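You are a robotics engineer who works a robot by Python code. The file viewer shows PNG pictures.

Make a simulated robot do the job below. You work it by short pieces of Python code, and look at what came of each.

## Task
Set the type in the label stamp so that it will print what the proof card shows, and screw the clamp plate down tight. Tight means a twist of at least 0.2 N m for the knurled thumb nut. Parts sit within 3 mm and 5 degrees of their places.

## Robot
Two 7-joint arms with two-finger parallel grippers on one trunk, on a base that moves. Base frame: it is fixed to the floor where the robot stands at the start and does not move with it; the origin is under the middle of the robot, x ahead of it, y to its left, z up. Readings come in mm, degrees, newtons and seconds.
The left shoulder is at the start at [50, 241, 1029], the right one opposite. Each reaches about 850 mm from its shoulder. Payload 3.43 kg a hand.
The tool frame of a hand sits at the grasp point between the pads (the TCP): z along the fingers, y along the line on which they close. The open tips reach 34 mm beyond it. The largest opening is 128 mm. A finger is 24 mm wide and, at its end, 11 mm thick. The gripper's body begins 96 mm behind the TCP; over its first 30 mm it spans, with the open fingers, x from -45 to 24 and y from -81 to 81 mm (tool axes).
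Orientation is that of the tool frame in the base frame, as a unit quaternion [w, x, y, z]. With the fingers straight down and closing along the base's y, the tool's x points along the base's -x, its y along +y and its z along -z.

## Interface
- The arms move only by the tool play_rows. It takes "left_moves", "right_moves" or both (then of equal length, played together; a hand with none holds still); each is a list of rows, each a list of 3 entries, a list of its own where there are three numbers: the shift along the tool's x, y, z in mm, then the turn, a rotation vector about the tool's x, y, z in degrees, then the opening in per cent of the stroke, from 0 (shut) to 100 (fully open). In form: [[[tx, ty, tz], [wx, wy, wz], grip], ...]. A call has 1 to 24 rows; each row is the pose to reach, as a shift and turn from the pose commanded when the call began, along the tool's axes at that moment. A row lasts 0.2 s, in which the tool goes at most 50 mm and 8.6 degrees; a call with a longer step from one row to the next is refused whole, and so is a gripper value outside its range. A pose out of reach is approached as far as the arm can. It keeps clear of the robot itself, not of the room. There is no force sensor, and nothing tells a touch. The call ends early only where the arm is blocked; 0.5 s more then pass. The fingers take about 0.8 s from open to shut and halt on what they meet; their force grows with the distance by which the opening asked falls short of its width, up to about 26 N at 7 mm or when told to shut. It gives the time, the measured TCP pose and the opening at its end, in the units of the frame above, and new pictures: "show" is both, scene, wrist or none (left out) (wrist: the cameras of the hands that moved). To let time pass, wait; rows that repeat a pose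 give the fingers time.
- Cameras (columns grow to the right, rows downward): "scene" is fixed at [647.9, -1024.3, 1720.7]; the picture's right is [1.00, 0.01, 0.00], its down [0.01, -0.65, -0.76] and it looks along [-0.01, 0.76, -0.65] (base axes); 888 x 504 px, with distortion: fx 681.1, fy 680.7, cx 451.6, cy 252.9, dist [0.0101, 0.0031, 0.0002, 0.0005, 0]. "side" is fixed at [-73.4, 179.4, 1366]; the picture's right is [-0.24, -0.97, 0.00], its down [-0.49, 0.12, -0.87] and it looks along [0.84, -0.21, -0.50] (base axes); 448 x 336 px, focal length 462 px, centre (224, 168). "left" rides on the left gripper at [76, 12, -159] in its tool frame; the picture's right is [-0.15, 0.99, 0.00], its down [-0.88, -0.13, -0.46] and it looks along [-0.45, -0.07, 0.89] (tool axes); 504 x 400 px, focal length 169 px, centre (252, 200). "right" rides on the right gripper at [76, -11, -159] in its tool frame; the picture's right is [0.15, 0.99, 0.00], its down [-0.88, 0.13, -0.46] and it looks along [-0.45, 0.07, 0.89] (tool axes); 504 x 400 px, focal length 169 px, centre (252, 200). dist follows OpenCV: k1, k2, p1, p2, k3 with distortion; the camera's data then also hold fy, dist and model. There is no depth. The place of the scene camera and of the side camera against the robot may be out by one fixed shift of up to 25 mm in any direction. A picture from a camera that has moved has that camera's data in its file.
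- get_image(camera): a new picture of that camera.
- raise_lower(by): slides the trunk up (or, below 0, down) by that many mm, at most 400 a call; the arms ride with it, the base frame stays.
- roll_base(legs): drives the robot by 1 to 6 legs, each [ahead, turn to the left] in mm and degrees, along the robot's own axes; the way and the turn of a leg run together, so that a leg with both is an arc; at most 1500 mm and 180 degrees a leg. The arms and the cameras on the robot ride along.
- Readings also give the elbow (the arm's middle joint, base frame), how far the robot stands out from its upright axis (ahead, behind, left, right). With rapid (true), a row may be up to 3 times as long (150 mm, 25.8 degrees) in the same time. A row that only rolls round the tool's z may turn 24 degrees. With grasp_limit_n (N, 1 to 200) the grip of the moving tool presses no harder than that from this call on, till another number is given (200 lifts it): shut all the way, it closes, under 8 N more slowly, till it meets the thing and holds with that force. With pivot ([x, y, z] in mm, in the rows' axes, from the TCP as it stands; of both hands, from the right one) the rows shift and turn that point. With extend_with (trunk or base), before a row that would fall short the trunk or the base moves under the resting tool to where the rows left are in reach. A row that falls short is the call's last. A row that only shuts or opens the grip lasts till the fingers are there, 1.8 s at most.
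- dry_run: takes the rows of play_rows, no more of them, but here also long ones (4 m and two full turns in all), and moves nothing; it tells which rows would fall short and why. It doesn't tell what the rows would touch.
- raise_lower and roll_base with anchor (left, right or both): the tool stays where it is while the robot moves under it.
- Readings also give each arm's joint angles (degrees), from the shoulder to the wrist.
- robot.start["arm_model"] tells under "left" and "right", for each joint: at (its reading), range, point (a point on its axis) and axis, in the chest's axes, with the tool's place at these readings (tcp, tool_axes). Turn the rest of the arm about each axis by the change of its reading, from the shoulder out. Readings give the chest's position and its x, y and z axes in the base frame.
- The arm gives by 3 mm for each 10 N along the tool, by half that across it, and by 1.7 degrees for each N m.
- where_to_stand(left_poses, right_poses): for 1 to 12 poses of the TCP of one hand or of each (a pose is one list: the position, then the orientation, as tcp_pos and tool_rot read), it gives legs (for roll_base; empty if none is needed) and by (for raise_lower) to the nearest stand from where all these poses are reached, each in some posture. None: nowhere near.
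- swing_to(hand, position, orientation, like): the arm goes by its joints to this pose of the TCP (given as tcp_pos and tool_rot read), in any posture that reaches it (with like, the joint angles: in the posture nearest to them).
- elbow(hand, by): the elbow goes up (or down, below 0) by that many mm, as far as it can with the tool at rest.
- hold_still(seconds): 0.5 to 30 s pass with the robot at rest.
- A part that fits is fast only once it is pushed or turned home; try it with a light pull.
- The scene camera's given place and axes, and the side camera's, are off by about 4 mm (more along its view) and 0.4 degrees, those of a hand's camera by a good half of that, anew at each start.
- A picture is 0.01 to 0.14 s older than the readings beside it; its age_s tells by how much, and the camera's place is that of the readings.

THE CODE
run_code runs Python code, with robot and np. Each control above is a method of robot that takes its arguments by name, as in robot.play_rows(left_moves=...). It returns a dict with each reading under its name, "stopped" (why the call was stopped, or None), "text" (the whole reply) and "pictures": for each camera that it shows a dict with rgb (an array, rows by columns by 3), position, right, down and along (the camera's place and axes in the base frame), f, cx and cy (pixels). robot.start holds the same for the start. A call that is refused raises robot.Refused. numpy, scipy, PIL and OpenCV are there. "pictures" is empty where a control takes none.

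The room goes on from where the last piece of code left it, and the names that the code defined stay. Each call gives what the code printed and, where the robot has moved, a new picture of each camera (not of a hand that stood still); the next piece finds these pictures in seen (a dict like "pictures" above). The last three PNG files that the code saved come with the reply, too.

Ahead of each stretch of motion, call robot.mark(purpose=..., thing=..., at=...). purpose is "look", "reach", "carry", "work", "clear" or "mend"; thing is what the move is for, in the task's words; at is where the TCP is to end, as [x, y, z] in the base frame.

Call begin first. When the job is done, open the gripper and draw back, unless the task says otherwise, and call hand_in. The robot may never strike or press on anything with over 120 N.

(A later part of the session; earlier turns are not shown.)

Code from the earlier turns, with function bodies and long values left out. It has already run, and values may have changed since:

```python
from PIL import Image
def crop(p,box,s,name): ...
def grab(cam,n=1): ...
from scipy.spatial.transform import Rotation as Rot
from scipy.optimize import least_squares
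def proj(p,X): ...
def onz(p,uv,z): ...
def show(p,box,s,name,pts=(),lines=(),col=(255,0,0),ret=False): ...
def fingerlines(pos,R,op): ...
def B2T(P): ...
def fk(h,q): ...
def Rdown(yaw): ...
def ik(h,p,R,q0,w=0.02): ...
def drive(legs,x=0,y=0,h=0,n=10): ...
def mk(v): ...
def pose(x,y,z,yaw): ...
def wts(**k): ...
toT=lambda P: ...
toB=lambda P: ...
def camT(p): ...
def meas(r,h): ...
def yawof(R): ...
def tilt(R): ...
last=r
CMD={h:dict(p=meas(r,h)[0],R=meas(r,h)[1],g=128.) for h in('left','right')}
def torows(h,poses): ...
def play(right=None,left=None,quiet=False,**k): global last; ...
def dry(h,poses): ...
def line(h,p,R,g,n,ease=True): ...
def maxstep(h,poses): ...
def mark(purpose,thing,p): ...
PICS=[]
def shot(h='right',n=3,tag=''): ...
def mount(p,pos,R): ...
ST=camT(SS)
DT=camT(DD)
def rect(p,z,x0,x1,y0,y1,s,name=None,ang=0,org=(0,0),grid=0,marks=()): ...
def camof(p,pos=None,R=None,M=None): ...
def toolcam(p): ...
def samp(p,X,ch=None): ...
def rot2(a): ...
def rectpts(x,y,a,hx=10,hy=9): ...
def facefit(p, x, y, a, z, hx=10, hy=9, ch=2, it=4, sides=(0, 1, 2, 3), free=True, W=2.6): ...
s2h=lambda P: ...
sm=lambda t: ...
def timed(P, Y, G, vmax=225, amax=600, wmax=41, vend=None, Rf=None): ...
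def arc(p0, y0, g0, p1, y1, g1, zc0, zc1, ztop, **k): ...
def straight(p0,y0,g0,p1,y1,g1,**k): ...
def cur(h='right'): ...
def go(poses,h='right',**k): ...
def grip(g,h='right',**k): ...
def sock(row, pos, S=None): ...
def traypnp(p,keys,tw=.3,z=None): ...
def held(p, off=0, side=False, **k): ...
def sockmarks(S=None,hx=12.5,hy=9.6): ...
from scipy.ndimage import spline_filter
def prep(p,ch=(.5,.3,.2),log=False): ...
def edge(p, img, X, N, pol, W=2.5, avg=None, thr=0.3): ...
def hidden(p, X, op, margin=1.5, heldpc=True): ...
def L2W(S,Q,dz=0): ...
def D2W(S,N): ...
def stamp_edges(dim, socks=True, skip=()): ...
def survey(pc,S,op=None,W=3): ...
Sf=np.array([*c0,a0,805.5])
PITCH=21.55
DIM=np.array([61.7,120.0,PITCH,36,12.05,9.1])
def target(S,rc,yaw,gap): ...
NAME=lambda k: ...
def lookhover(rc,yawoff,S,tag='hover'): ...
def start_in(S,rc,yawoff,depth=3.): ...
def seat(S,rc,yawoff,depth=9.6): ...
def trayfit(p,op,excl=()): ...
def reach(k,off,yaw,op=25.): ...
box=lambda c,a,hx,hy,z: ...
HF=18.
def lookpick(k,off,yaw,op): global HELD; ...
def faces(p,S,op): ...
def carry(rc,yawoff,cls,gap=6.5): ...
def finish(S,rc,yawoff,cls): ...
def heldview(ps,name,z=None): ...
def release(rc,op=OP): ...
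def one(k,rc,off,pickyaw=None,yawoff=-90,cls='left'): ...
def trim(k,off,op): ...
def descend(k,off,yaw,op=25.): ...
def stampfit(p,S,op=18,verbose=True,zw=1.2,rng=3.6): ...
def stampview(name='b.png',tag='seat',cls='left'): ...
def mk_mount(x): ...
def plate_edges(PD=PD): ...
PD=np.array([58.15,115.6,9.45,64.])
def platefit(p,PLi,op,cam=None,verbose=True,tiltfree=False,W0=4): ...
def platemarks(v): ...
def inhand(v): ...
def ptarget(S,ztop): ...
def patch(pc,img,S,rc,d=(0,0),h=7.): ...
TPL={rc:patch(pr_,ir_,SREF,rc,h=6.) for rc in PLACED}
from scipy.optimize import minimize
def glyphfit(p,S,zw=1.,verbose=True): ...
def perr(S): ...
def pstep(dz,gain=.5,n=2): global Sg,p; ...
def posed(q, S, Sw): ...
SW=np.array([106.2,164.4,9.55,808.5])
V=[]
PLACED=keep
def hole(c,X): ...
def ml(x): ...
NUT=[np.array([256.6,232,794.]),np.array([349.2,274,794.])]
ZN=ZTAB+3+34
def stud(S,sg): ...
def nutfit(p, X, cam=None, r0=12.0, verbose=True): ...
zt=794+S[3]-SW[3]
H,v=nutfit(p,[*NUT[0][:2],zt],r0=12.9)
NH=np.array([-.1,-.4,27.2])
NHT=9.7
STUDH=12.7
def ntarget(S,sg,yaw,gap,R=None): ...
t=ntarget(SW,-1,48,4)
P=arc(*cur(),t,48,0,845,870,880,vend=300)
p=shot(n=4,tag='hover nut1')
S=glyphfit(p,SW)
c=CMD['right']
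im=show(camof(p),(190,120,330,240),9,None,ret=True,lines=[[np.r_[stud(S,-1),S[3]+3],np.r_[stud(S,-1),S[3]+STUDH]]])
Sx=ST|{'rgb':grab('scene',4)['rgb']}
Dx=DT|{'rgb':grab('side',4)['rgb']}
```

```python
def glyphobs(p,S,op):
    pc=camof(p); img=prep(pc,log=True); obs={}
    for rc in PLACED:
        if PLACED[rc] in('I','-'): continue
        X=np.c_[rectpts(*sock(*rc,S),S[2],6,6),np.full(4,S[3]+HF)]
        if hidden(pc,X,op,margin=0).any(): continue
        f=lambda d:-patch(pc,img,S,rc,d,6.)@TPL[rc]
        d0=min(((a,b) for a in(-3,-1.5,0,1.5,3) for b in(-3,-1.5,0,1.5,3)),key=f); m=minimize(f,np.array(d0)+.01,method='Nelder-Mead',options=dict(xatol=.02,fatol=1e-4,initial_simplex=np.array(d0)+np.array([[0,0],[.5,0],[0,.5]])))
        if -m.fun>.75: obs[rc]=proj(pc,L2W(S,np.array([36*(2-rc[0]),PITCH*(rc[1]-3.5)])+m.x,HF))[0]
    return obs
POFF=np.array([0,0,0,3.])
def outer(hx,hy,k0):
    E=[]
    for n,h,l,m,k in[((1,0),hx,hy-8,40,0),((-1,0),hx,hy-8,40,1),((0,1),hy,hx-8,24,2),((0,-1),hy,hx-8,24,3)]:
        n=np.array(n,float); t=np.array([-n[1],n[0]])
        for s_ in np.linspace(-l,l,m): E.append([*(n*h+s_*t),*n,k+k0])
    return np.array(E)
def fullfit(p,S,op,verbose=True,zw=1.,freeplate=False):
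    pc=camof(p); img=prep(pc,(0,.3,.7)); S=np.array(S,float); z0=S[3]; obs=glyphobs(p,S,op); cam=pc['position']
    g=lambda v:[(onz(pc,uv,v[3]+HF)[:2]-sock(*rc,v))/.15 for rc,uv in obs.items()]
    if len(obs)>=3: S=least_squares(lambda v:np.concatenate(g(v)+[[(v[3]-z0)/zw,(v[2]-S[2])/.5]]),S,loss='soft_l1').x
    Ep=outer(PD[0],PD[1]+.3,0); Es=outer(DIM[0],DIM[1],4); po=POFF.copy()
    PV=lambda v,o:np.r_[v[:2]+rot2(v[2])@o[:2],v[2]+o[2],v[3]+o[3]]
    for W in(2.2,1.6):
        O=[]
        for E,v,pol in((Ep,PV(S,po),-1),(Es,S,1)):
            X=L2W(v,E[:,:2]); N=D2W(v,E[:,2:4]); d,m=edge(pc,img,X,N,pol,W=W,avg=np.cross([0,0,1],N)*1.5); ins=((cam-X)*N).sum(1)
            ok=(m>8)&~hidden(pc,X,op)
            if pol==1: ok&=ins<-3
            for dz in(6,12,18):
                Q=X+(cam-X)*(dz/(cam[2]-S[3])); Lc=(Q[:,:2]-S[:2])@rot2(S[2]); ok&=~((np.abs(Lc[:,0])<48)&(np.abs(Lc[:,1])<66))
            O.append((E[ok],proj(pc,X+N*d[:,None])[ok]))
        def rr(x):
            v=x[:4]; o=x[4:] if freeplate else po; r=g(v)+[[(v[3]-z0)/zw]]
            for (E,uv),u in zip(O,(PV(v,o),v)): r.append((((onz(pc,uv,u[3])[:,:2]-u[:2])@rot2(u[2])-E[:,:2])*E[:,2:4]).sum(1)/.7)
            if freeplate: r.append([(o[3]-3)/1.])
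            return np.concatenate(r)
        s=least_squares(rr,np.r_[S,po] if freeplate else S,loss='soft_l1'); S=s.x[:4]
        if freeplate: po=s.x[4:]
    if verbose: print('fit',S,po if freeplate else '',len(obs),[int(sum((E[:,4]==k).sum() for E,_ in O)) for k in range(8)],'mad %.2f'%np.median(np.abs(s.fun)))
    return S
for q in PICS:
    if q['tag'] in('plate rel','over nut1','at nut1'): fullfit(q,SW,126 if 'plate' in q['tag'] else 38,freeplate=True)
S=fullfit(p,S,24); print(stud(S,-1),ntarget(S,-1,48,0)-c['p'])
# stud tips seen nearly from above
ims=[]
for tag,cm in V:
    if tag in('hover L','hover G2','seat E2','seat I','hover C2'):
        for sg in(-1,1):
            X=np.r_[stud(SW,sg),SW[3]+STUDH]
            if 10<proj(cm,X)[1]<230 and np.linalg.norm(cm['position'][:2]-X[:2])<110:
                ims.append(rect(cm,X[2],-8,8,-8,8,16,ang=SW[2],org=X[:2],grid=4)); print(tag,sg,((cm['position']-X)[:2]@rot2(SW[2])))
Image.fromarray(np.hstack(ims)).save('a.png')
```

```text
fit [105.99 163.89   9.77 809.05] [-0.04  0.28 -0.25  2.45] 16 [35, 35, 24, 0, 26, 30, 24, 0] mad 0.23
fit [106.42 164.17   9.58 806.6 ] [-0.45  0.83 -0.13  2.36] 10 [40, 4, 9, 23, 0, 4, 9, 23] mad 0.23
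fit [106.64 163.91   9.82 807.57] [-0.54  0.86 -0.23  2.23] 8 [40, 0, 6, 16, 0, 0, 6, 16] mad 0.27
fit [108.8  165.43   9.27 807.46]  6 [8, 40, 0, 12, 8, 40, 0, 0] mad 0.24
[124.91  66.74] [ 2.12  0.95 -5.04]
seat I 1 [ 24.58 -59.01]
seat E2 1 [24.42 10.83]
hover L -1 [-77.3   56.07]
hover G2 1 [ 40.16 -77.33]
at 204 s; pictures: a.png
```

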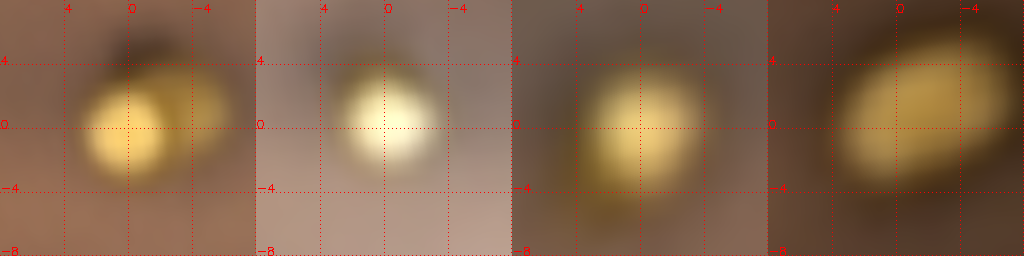

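```python
POFF=np.array([-.3,.6,-.2,2.5])
S=fullfit(p,S,24); t=ntarget(S,-1,48,1.2); print(t-c['p'])
go([(t,Rdown(48),0)])
def nlook(sg,op=24,h='right',tag='nut'):
    global S,p
    p=shot(h,n=4,tag=tag); S=fullfit(p,S,op); c=CMD[h]; d=ntarget(S,sg,None,0,c['R'])-c['p']
    H=onz(toolcam(p),hole(toolcam(p),NH),NH[2]); print('   stud tip from nut bottom',d,'hole in tool',H); return d
d=nlook(-1)
```

```text
fit [108.9  165.29   9.33 807.64]  6 [9, 40, 0, 12, 8, 40, 0, 0] mad 0.20
[ 2.33  0.82 -3.66]
t205.0 right cmd [124.76  66.8  858.44] 48.0 err [-0.82 -1.25 -0.54] [-0.09 -0.14  0.15] open 23.3 q [ 107   29  -98  104  -76   87 -154]
fit [108.73 165.31   9.38 808.33]  6 [8, 40, 0, 11, 8, 40, 0, 0] mad 0.19
   stud tip from nut bottom [-0.09  0.03 -0.51] hole in tool [-0.93 -0.33 27.2 ]
at 205 s; pictures: scene, right, side
```

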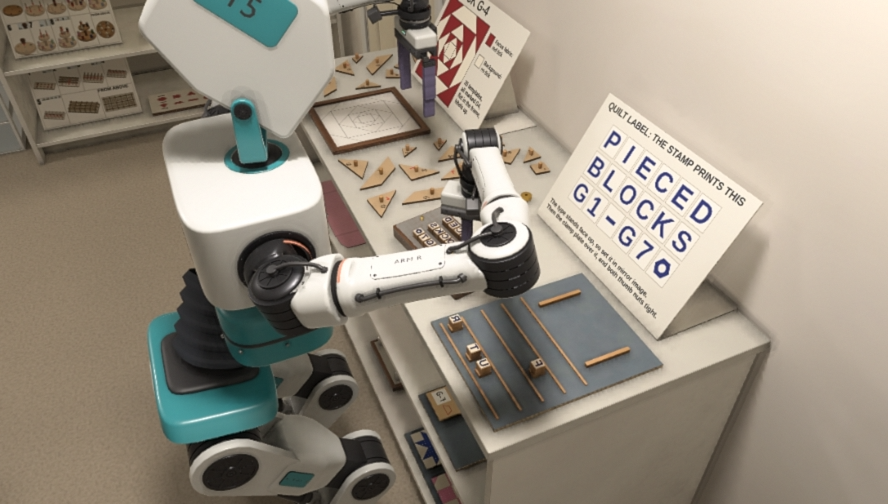

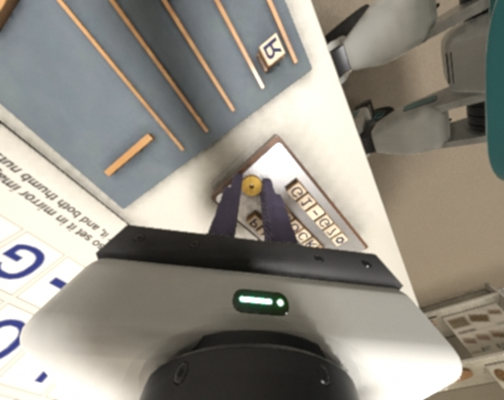

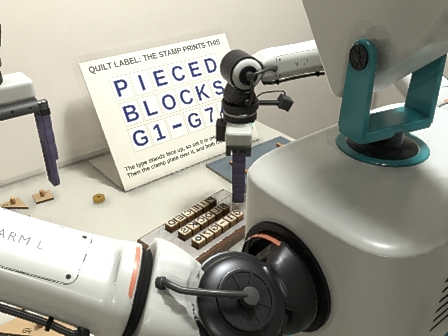

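```python
c=CMD['right']; go([(c['p']+[0,0,-3.2],c['R'],0)]); d=nlook(-1)
heldview([q for q in PICS if q['tag']=='nut1 held']+PICS[-2:],'a.png',NH[2])
```

```text
t205.5 right cmd [124.76  66.8  855.24] 48.0 err [-0.8   0.95  1.56] [-0.11 -0.02  0.15] open 23.3 q [ 106   28  -98  104  -76   87 -154]
fit [108.64 165.82   9.49 807.58]  6 [8, 40, 0, 11, 8, 40, 0, 0] mad 0.16
   stud tip from nut bottom [0.01 0.58 1.94] hole in tool [-1.12 -0.42 27.2 ]
at 206 s; pictures: scene, side, a.png
```

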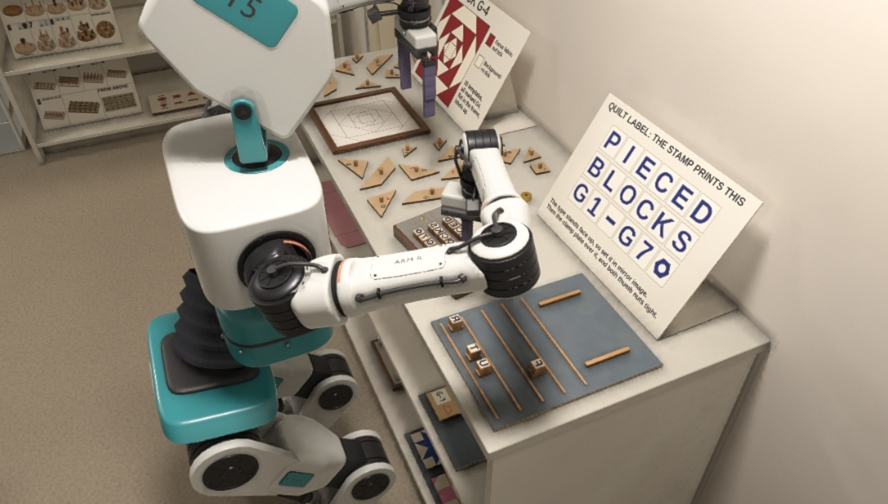

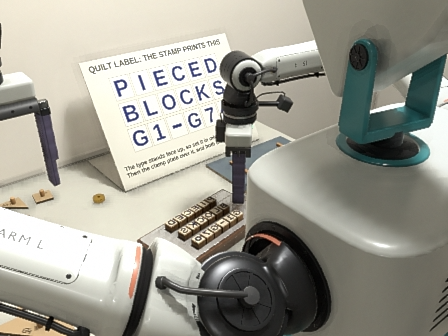

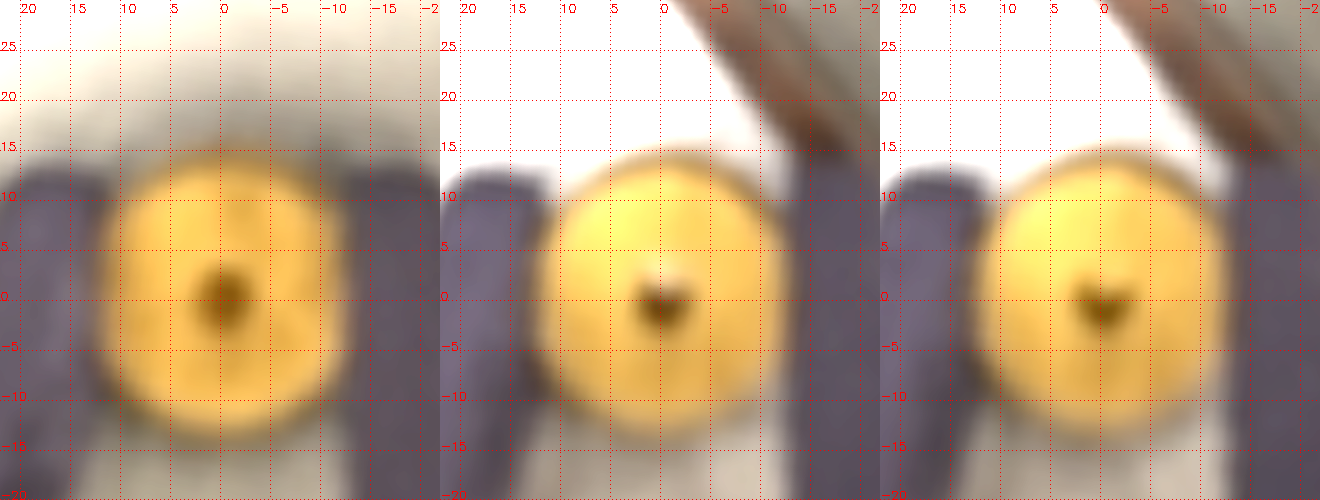

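```python
def spin(dyaw,dz=0,dxy=(0,0),h='right',step=22.,g=None,**k):
    p0,y0,g0=cur(h); n=max(2,int(np.ceil(abs(dyaw)/step))+1); wts=np.ones(n); wts[0]=wts[-1]=.5; u=np.cumsum(wts)/wts.sum()
    return go([(p0+np.r_[dxy,dz]*a,Rdown(y0+dyaw*a),g0 if g is None else g) for a in u],h,**k)
mark('work','thumb nut',CMD['right']['p']-[0,0,8])
spin(-148,-1.,(0,.3)); d=nlook(-1)
```

```text
t207.8 right cmd [124.76  67.1  854.24] -100.0 err [-0.55  0.97  2.06] [ 0.1   0.05 -0.22] open 23.3 q [ 116   26 -110  104  -68   77   -9]
fit [107.28 165.46   9.9  807.44]  15 [30, 35, 0, 4, 30, 34, 0, 5] mad 0.35
   stud tip from nut bottom [ 0.13 -0.12  2.79] hole in tool [ 5.98 -9.37 27.2 ]
at 208 s; pictures: scene, right, side
```

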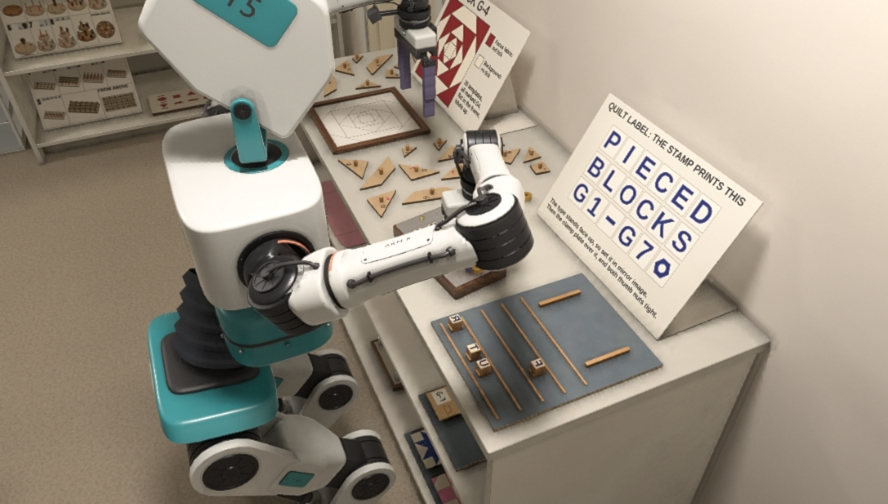

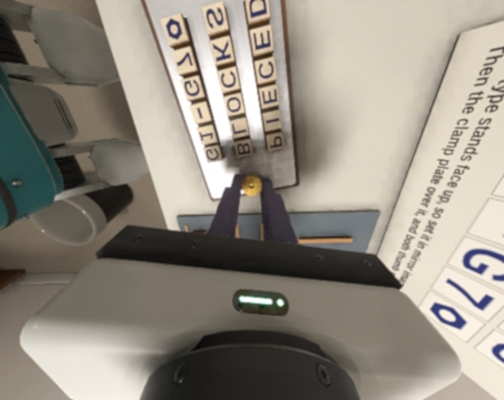

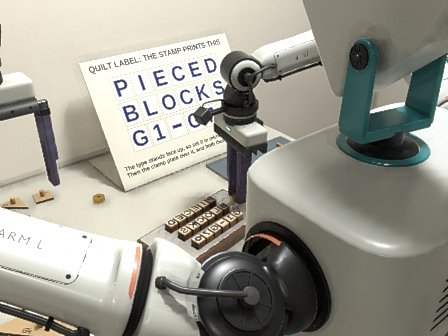

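```python
spin(-152,-.7); d=nlook(-1); print(last['text'].split('\n')[11])
heldview(PICS[-3:],'a.png',NH[2])
```

```text
t209.7 right cmd [124.76  67.1  853.54] 108.0 err [-0.13 -0.76  1.66] [ 0.25  0.07 -0.14] open 23.3 q [ 132   18 -130  104  -53   63  134]
fit [107.44 166.51   9.94 807.14]  0 [21, 5, 0, 18, 21, 6, 0, 0] mad 0.21
   stud tip from nut bottom [-0.41  0.69  3.19] hole in tool [ 0.45 -0.36 27.2 ]
right joints allow a turn about the tool's z of: [50.0, -320.0]
at 210 s; pictures: scene, right, side, a.png
```

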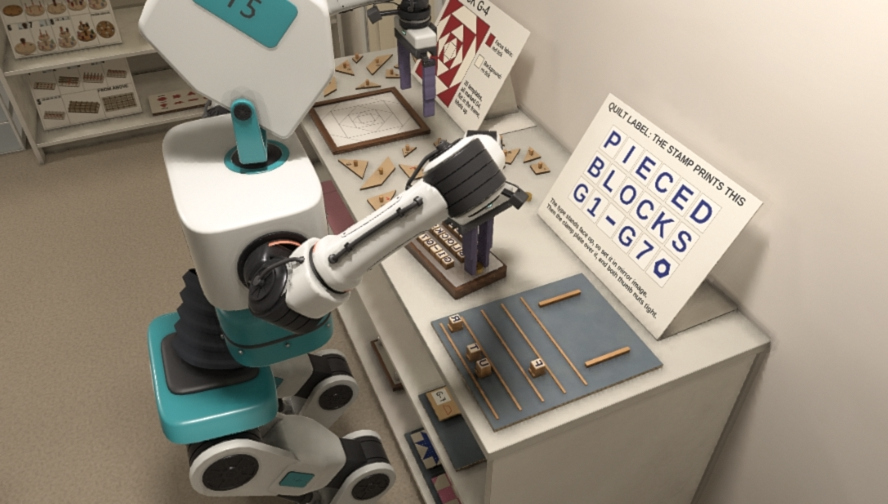

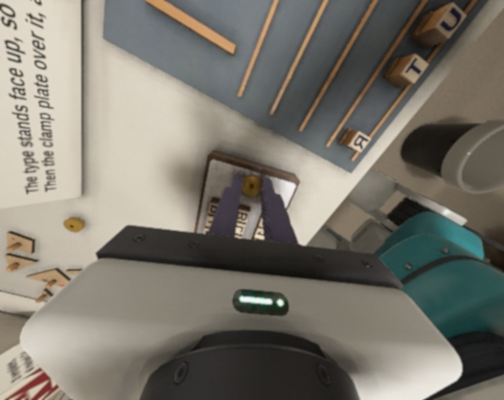

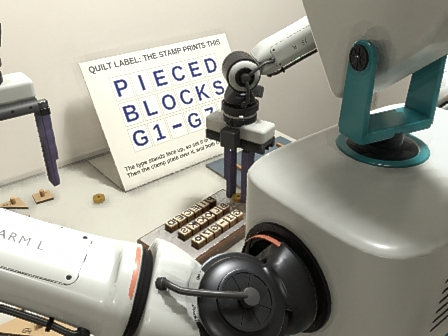

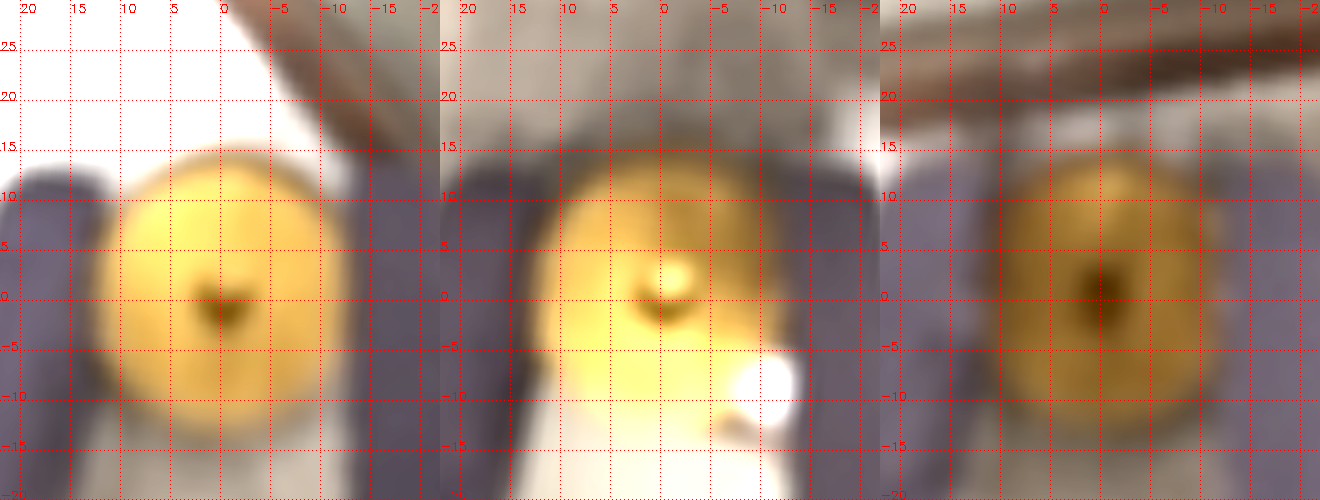

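```python
def nutheight(p,S,sg,z0):
    pc=camof(p); H,v=nutfit(p,np.r_[stud(S,sg),z0],r0=12.95,verbose=False) if False else (None,None)
    rgb=p['rgb'].astype(np.float32); img=spline_filter((rgb[...,0]-rgb[...,2])/(rgb[...,0]+15)*150,3); v=np.r_[stud(S,sg),12.95]
    a=np.linspace(0,2*np.pi,64,endpoint=False); N=np.c_[np.cos(a),np.sin(a),0*a]
    for it in range(3):
        Q=np.r_[v[:2],z0]+N*v[2]; d,m=edge(pc,img,Q,N,-1,W=2.5); ins=((pc['position']-Q)*N).sum(1); ok=(m>3)&(ins<5)
        s=least_squares(lambda u:np.r_[(np.linalg.norm((Q+N*d[:,None])[ok,:2]-u[:2],axis=1)-u[2])/.2,(u[2]-13)/.1],v,loss='soft_l1'); v=s.x
    C=np.r_[v[:2],z0]; dr=(C-pc['position'])/(C-pc['position'])[2]; dz=((stud(S,sg)-C[:2])@dr[:2])/(dr[:2]@dr[:2]); X=C+dr*dz
    print('   nut top over stamp %.2f'%(X[2]-S[3]),'lateral',X[:2]-stud(S,sg),'r %.2f'%v[2],ok.sum()); return X[2]-S[3]
Y0,Y1=52.,-280.
grip(33,quiet=True); spin(Y0-cur()[1],.6,quiet=True)
p=shot(n=4,tag='nut1 open'); S=fullfit(p,S,33); hn=nutheight(p,S,-1,S[3]+STUDH-3.2+NHT); c=CMD['right']
print(c['R'].T@(np.r_[stud(S,-1),S[3]+hn]-c['p']))
heldview(PICS[-1:],'a.png',NH[2])
```

```text
fit [107.94 165.52   9.53 807.21]  5 [8, 37, 0, 11, 7, 37, 0, 0] mad 0.23
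   nut top over stamp 18.74 lateral [-0.2   0.11] r 13.38 37
[ 0.32  0.07 28.19]
at 214 s; pictures: scene, right, side, a.png
```

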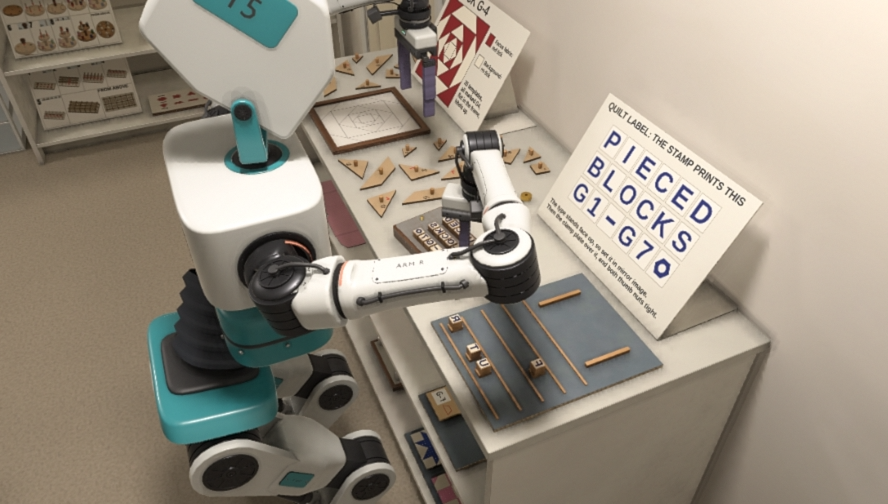

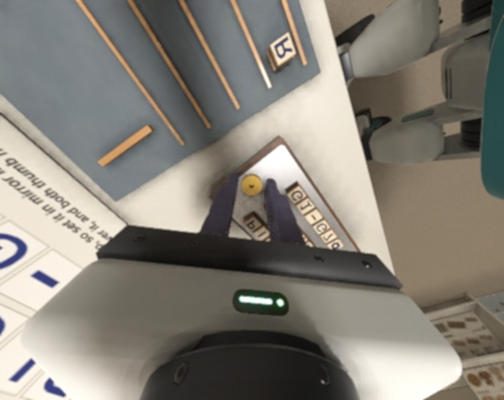

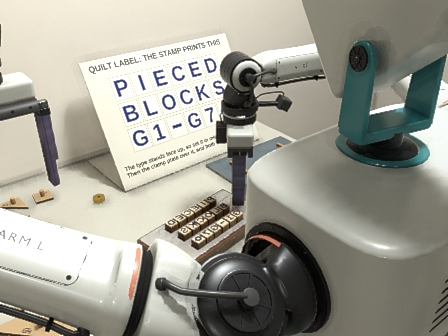

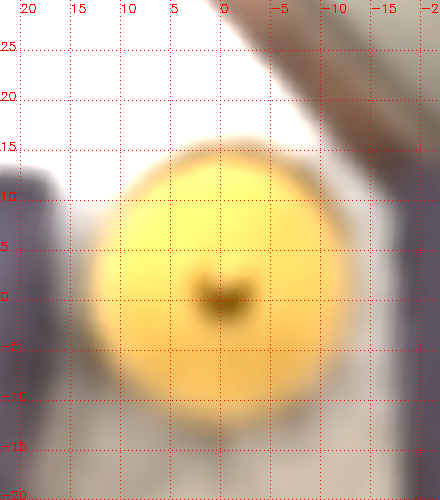

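```python
HIST=[hn]
def stroke(sg,h='right',ya=Y1,yb=Y0,lead=1.1):
    global S,p,hn
    r=grip(0,h,quiet=True); w=r[h+'_opening']; assert 21<w<26,w
    c=CMD[h]; off=np.r_[stud(S,sg),S[3]+hn]-c['p']-c['R']@NH
    r=spin(ya-cur(h)[1],-lead,h=h,quiet=True); mp,mR=meas(r,h)
    q=shot(h,n=3,tag='stroke end'); S2=fullfit(q,S,24,verbose=False)
    print('end: open',r[h+'_opening'],'err',mp-CMD[h]['p'],'twist %.2f'%np.degrees(Rot.from_matrix(mR@CMD[h]['R'].T).as_rotvec())[2],'stamp',S2)
    grip(33,h,quiet=True); spin(yb-cur(h)[1],np.clip(off[2],-1.5,1.5),np.clip(off[:2]*.5,-.7,.7),h=h,quiet=True)
    p=shot(h,n=4,tag='nut open'); S=fullfit(p,S,33); hn=nutheight(p,S,sg,S[3]+hn-1); HIST.append(hn); c=CMD[h]
    print('   nut in tool',c['R'].T@(np.r_[stud(S,sg),S[3]+hn]-c['p']))
stroke(-1); stroke(-1)
heldview([q for q in PICS if q['tag'] in('nut1 open','nut open')][-3:],'a.png',NH[2])
```

```text
end: open 24.2 err [0.15 0.32 0.56] twist 0.03 stamp [108.42 165.6    9.45 808.28]
fit [107.25 165.51   9.77 807.09]  5 [8, 36, 0, 10, 7, 37, 0, 0] mad 0.21
   nut top over stamp 18.28 lateral [-0.24  0.13] r 13.34 37
   nut in tool [ 0.24  0.09 26.68]
end: open 23.4 err [ 0.52 -0.02 -0.45] twist -0.22 stamp [107.57 165.57   9.75 808.15]
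fit [107.48 165.42   9.58 807.53]  5 [8, 36, 0, 10, 6, 37, 0, 0] mad 0.17
   nut top over stamp 17.08 lateral [-0.25  0.14] r 13.37 37
   nut in tool [ 0.23 -0.17 26.86]
at 232 s; pictures: scene, right, side, a.png
```

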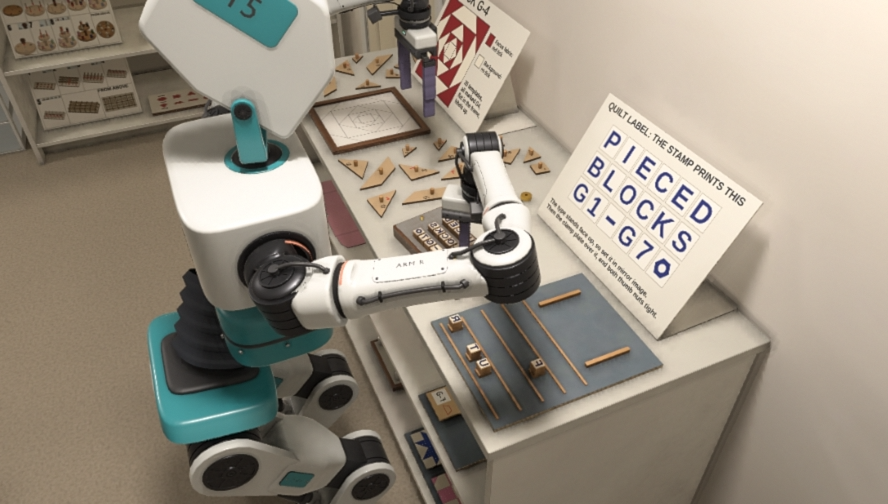

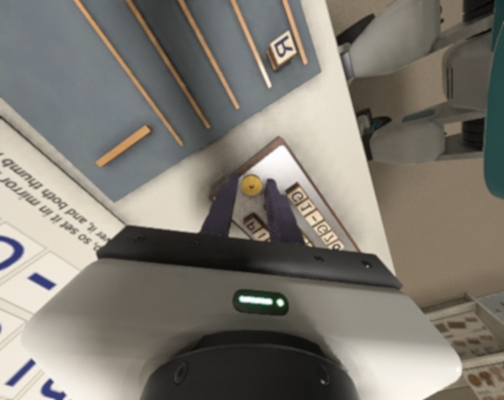

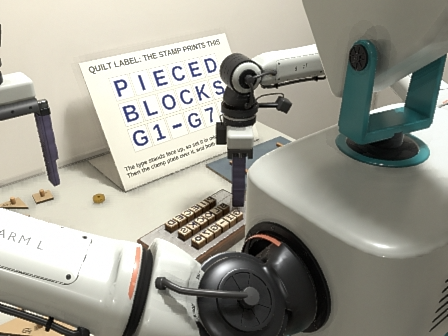

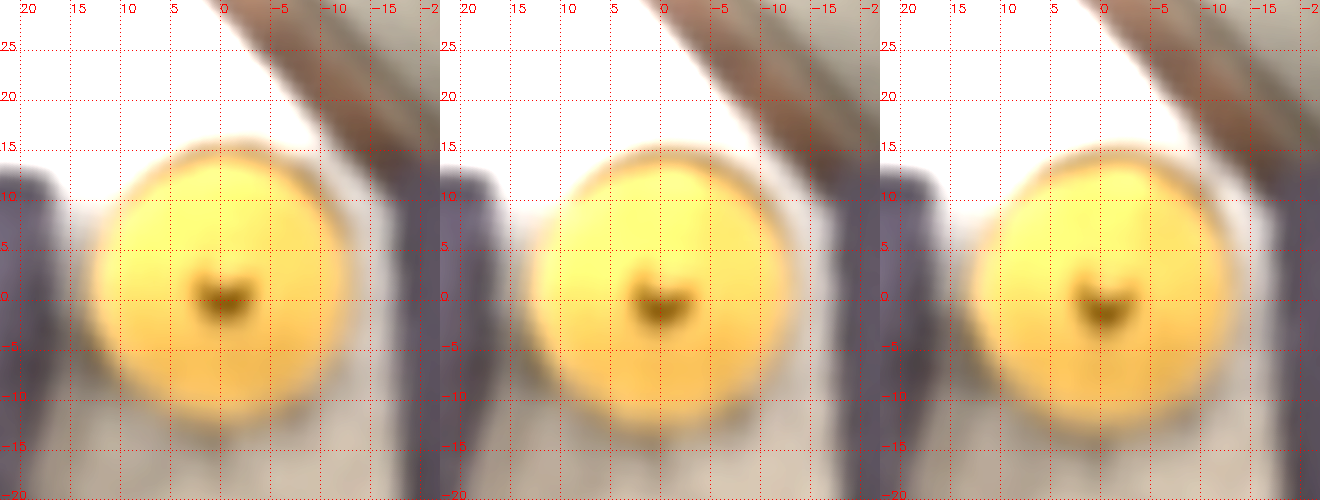

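```python
Sx=ST|{'rgb':grab('scene',6)['rgb']}; Dx=DT|{'rgb':grab('side',6)['rgb']}
def edgeoff(cam,Q0,Q1,n,z,pol=1,ch=(0,.3,.7),W=3.5):
    Q=np.linspace(Q0,Q1,9); Sz=np.r_[Sf[:3],z]; X=L2W(Sz,Q); d,m=edge(cam,prep(cam,ch),X,D2W(Sz,np.tile(n,(9,1))),pol,W=W); return d.round(2)
def fixedcheck():
    Sx=ST|{'rgb':grab('scene',4)['rgb']}; Dx=DT|{'rgb':grab('side',4)['rgb']}
    for nm,a,b,args in[('scene near bottom edge',ST,Sx,((-62,20),(-62,110),(-1,0),781.5)),('scene left end',ST,Sx,((-55,120),(20,120),(0,1),805.3)),('side left end bottom',DT,Dx,((35,120),(58,120),(0,1),781.5))]:
        print(nm,edgeoff(b,*args)-edgeoff(a,*args))
    return Sx,Dx
Sx,Dx=fixedcheck()
a=show(ST,(385,200,465,290),7,None,ret=True); b=show(Sx,(385,200,465,290),7,None,ret=True); Image.fromarray(np.hstack([np.array(a),np.array(b)])).save('a.png')
```

```text
scene near bottom edge [-1.27 -1.5   0.78 -0.26  0.06 -0.19  0.01  0.03 -0.21]
scene left end [0.82 0.74 0.81 0.71 0.42 0.55 0.61 0.47 1.58]
side left end bottom [-2.37 -1.19 -0.99 -1.36  0.46 -2.1  -3.48  1.37  0.81]
at 232 s; pictures: a.png
```

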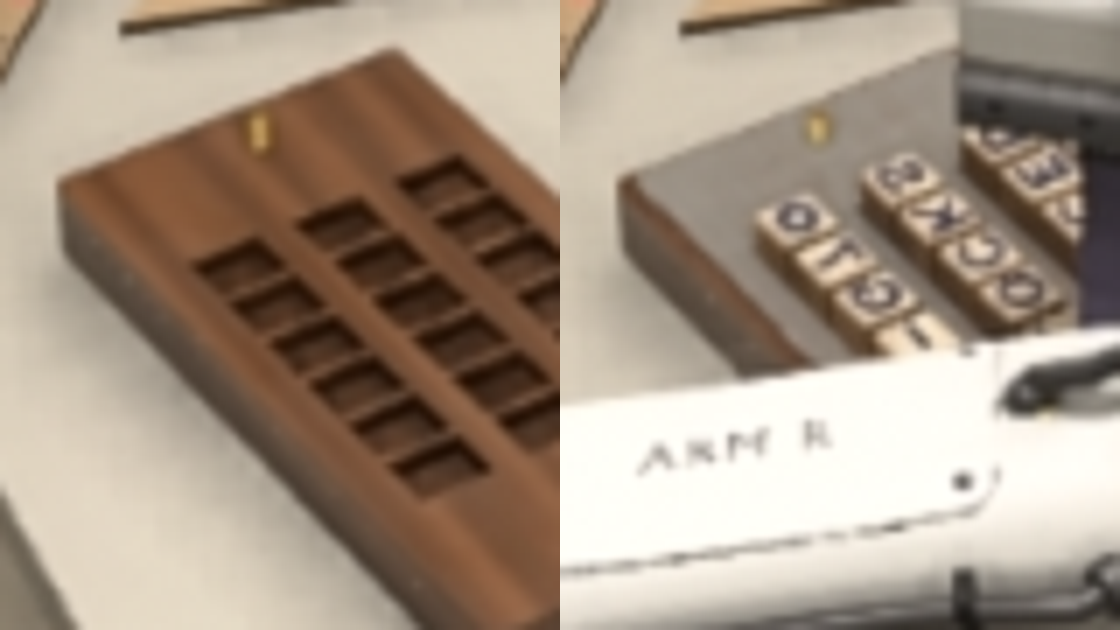

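```python
stroke(-1,lead=.95); stroke(-1,lead=.95)
r=grip(0,quiet=True); r=spin(-260.5-cur()[1],-.9)
q=shot(n=3,tag='right hold'); SR=fullfit(q,S,24); print(HIST,r['text'])
```

```text
end: open 24.7 err [0.98 0.33 0.78] twist -0.06 stamp [107.64 165.65   9.53 808.61]
fit [107.51 165.92   9.46 806.9 ]  5 [8, 36, 0, 11, 7, 37, 0, 0] mad 0.21
   nut top over stamp 15.94 lateral [-0.13  0.07] r 13.29 37
   nut in tool [-0.18  0.15 28.03]
end: open 24.7 err [-0.62  0.77 -1.51] twist 0.10 stamp [107.91 165.63   9.26 809.07]
fit [107.68 166.01   9.54 807.45]  5 [7, 35, 0, 10, 5, 36, 0, 0] mad 0.23
   nut top over stamp 15.89 lateral [-0.21  0.12] r 13.30 37
   nut in tool [-0.42 -0.29 25.75]
t255.0 right cmd [123.76  67.24 848.19] 99.5 err [-0.29  1.61  0.11] [0.02 0.16 0.36] open 23.8 q [ 129   19 -127  104  -56   64  144]
fit [108.24 165.11   9.19 808.18]  2 [18, 8, 0, 24, 19, 9, 0, 0] mad 0.29
[np.float64(18.74040819801337), np.float64(18.27624920773394), np.float64(17.084706256535924), np.float64(15.935763607960894), np.float64(15.885161138254375)] time: 255.0
left_tcp_pos: [562.9, 371.9, 1001.4]
left_tool_rot: [0.0, -0.213, 0.977, 0.0]
left_opening: 127.9
left_joint angles: [125.4, 51.0, -103.3, 85.2, -69.1, 106.3, -145.3]
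left_elbow: [277.4, 405.4, 1146.8]
right_tcp_pos: [691.6, -21.0, 848.3]
right_tool_rot: [0.001, 0.885, -0.466, -0.001]
right_opening: 23.8
right_joint angles: [128.6, 19.3, -127.0, 103.8, -56.1, 64.2, 144.4]
right_elbow: [670.5, -297.3, 1205.0]
right joints allow a turn about the tool's z of: [40.0, -320.0]
trunk travel left (down, up): [-200.0, 201.0]
robot x, y, heading: [267.2, -114.8, 24.9]
stands out: [517.0, 280.0, 536.0, 395.0]
chest position: [271.4, -116.5, 1028.9]
chest axes: [[0.9092, 0.4164, 0.0003], [-0.4164, 0.9092, -0.0001], [-0.0003, -0.0001, 1.0]]
at 255 s; pictures: scene, right, side
```

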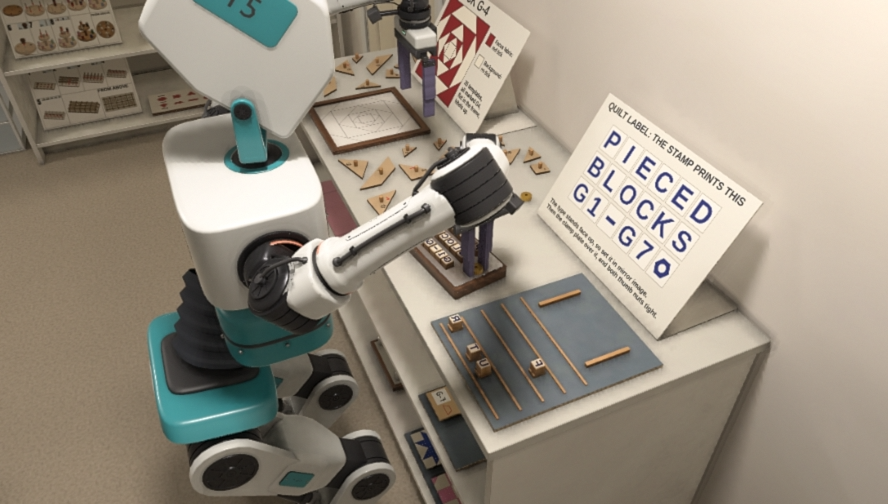

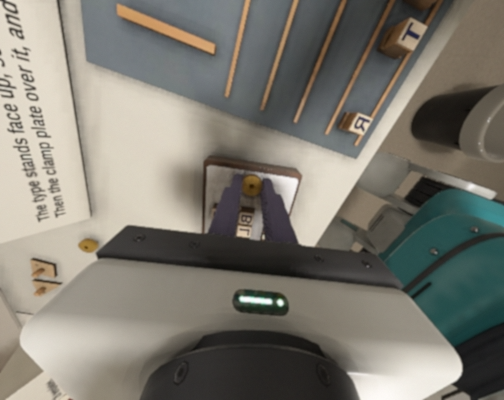

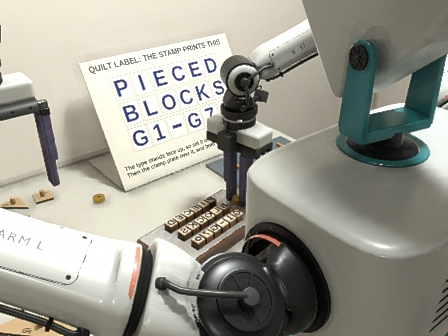

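```python
LEAN=5.
def Rlean(yaw,l=LEAN): return Rdown(yaw)@Rot.from_euler('y',-l,degrees=True).as_matrix()
print(Rlean(0)[:,2])
NHR=NH.copy(); NH=np.array([0,0,27.2]); yawL=-12.
RL=Rlean(yawL); tN=NUT[1]-RL@NH
P=line('left',tN+[0,0,22],RL,38,9); print(maxstep('left',P)); 
cs=np.r_[stud(SW,1),SW[3]+STUDH+NHT]
chk=P+[(tN,RL,38),(tN+[0,0,45],RL,38)]+[(cs-Rlean(y)@NH+[0,0,dz],Rlean(y),38) for y,dz in((60,20),(60,0),(10,-2),(-52,-2))]+[(cs-Rdown(y)@NH+[0,0,-5],Rdown(y),38) for y in(-52,0,50,100,150,200,240,272)]
print(dry('left',chk))
```

```text
[ 0.09  0.   -1.  ]
(np.float64(43.40245431864978), np.float64(1.8006099460707712))
every row is in reach
at 255 s; pictures: scene, side
```

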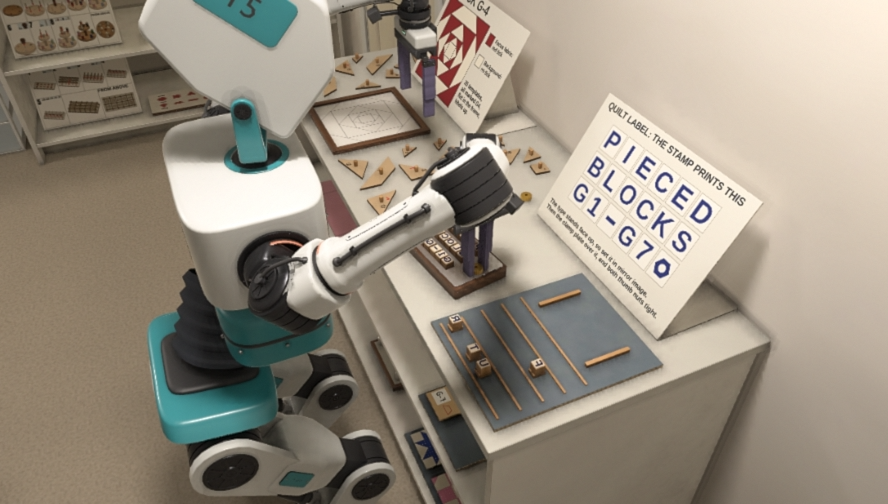

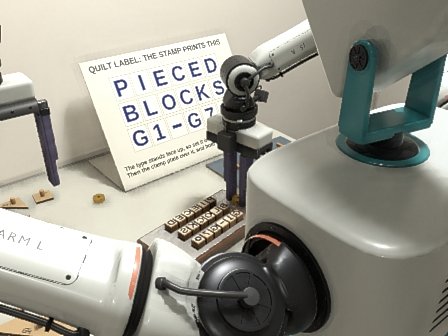

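```python
mark('reach','thumb nut',tN)
go(P,'left')
p=shot('left',n=4,tag='over nut2'); H,v=nutfit(p,NUT[1],r0=12.95)
try: S=fullfit(p,SW,38)
except Exception as e: print(e)
crop(p,(0,0,360,260),3.6,'a.png')
Dx=DT|{'rgb':grab('side',4)['rgb']}; show(Dx,(70,150,135,215),13,'b.png',lines=fingerlines(CMD['left']['p']+[0,0,-3.4],RL,38))
```

```text
t257.2 left cmd [346.88 274.49 843.1 ] -12.0 err [ 0.2   0.04 -0.8 ] [ 0.14 -0.    0.05] open 38.0 q [  99    6 -103   37  -76   85 -162]
nut hole [352.44 273.02] rim [352.11 273.18  12.98] 26 mad 0.06
fit [ 177.87 -293.      9.3   808.5 ]  0 [15, 0, 0, 0, 0, 0, 0, 0] mad 0.04
at 257 s; pictures: scene, left, side, a.png, b.png
```

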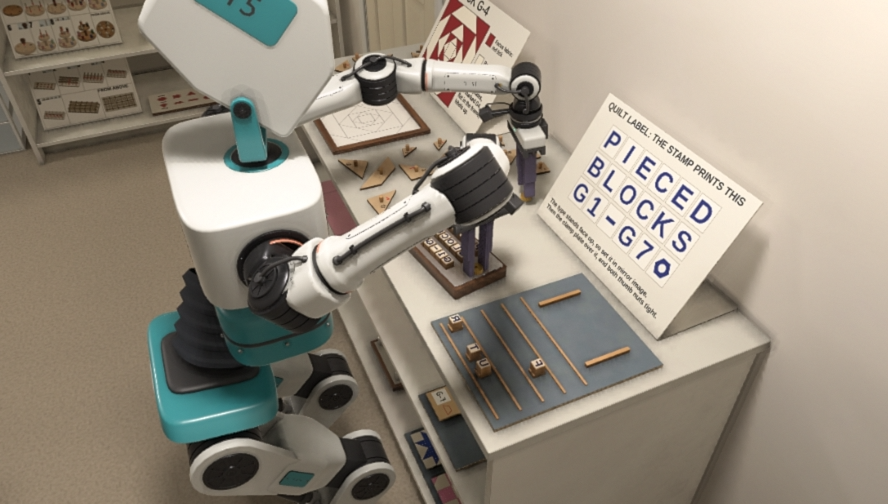

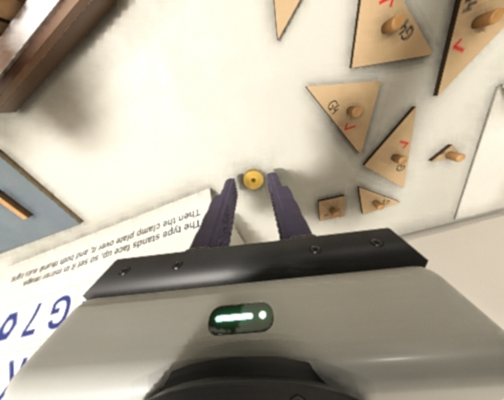

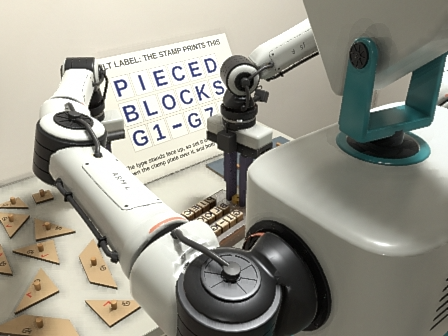

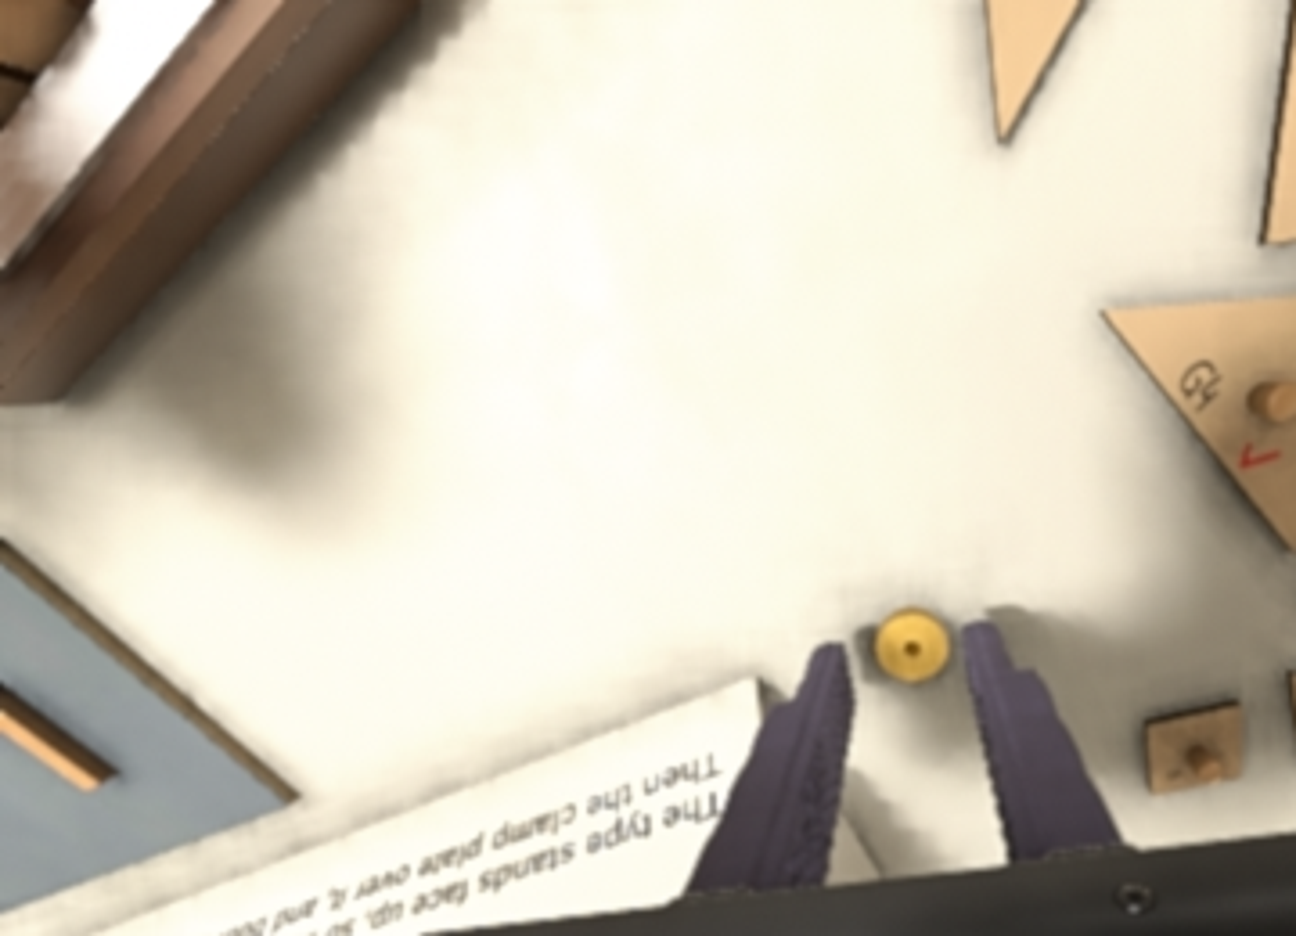

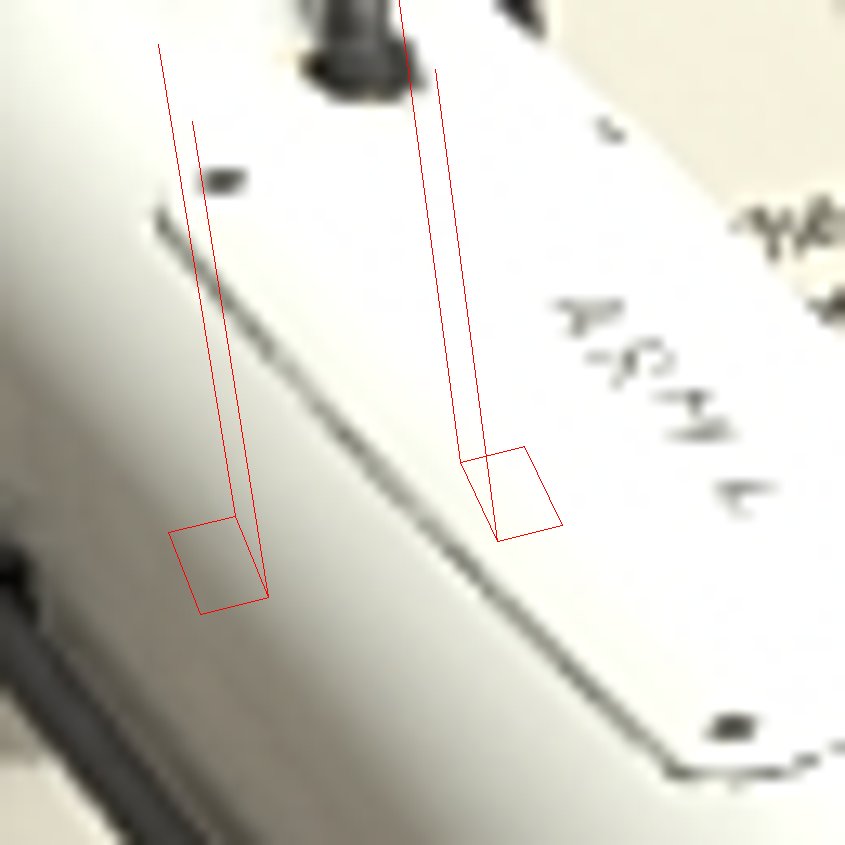

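```python
S=SW.copy()
tN=np.array([351.4,273.2,794.3])-RL@NH; c=CMD['left']
go([(c['p']+(tN-c['p'])*np.array([min(1,2*u),min(1,2*u),u]),RL,38) for u in(.25,.65,.92,1)],'left')
p=shot('left',n=4,tag='at nut2'); H,v=nutfit(p,NUT[1],r0=12.95); c=CMD['left']; print(RL.T@(np.r_[v[:2],794]-c['p']))
q=[q for q in PICS if q['tag']=='at nut1'][0]
Image.fromarray(np.hstack([rect(toolcam(a),27.2,-20,25,-33,33,10,None,grid=5) for a in(q,p)])).save('a.png')
Sx=ST|{'rgb':grab('scene',4)['rgb']}
a=show(ST,(505,170,550,210),14,None,ret=True); b=show(Sx,(505,170,550,210),14,None,ret=True,lines=fingerlines(c['p']+[0,0,-3.4],RL,38)); Image.fromarray(np.hstack([np.array(a),np.array(b)])).save('b.png')
```

```text
t258.2 left cmd [349.08 273.69 821.4 ] -12.0 err [ 0.02  0.91 -0.5 ] [ 0.25 -0.04  0.05] open 38.0 q [  97    6 -104   37  -77   83 -162]
nut hole [352.44 273.09] rim [351.82 273.43  13.2 ] 27 mad 0.07
[-0.33  0.32 27.53]
at 258 s; pictures: scene, left, side, a.png, b.png
```

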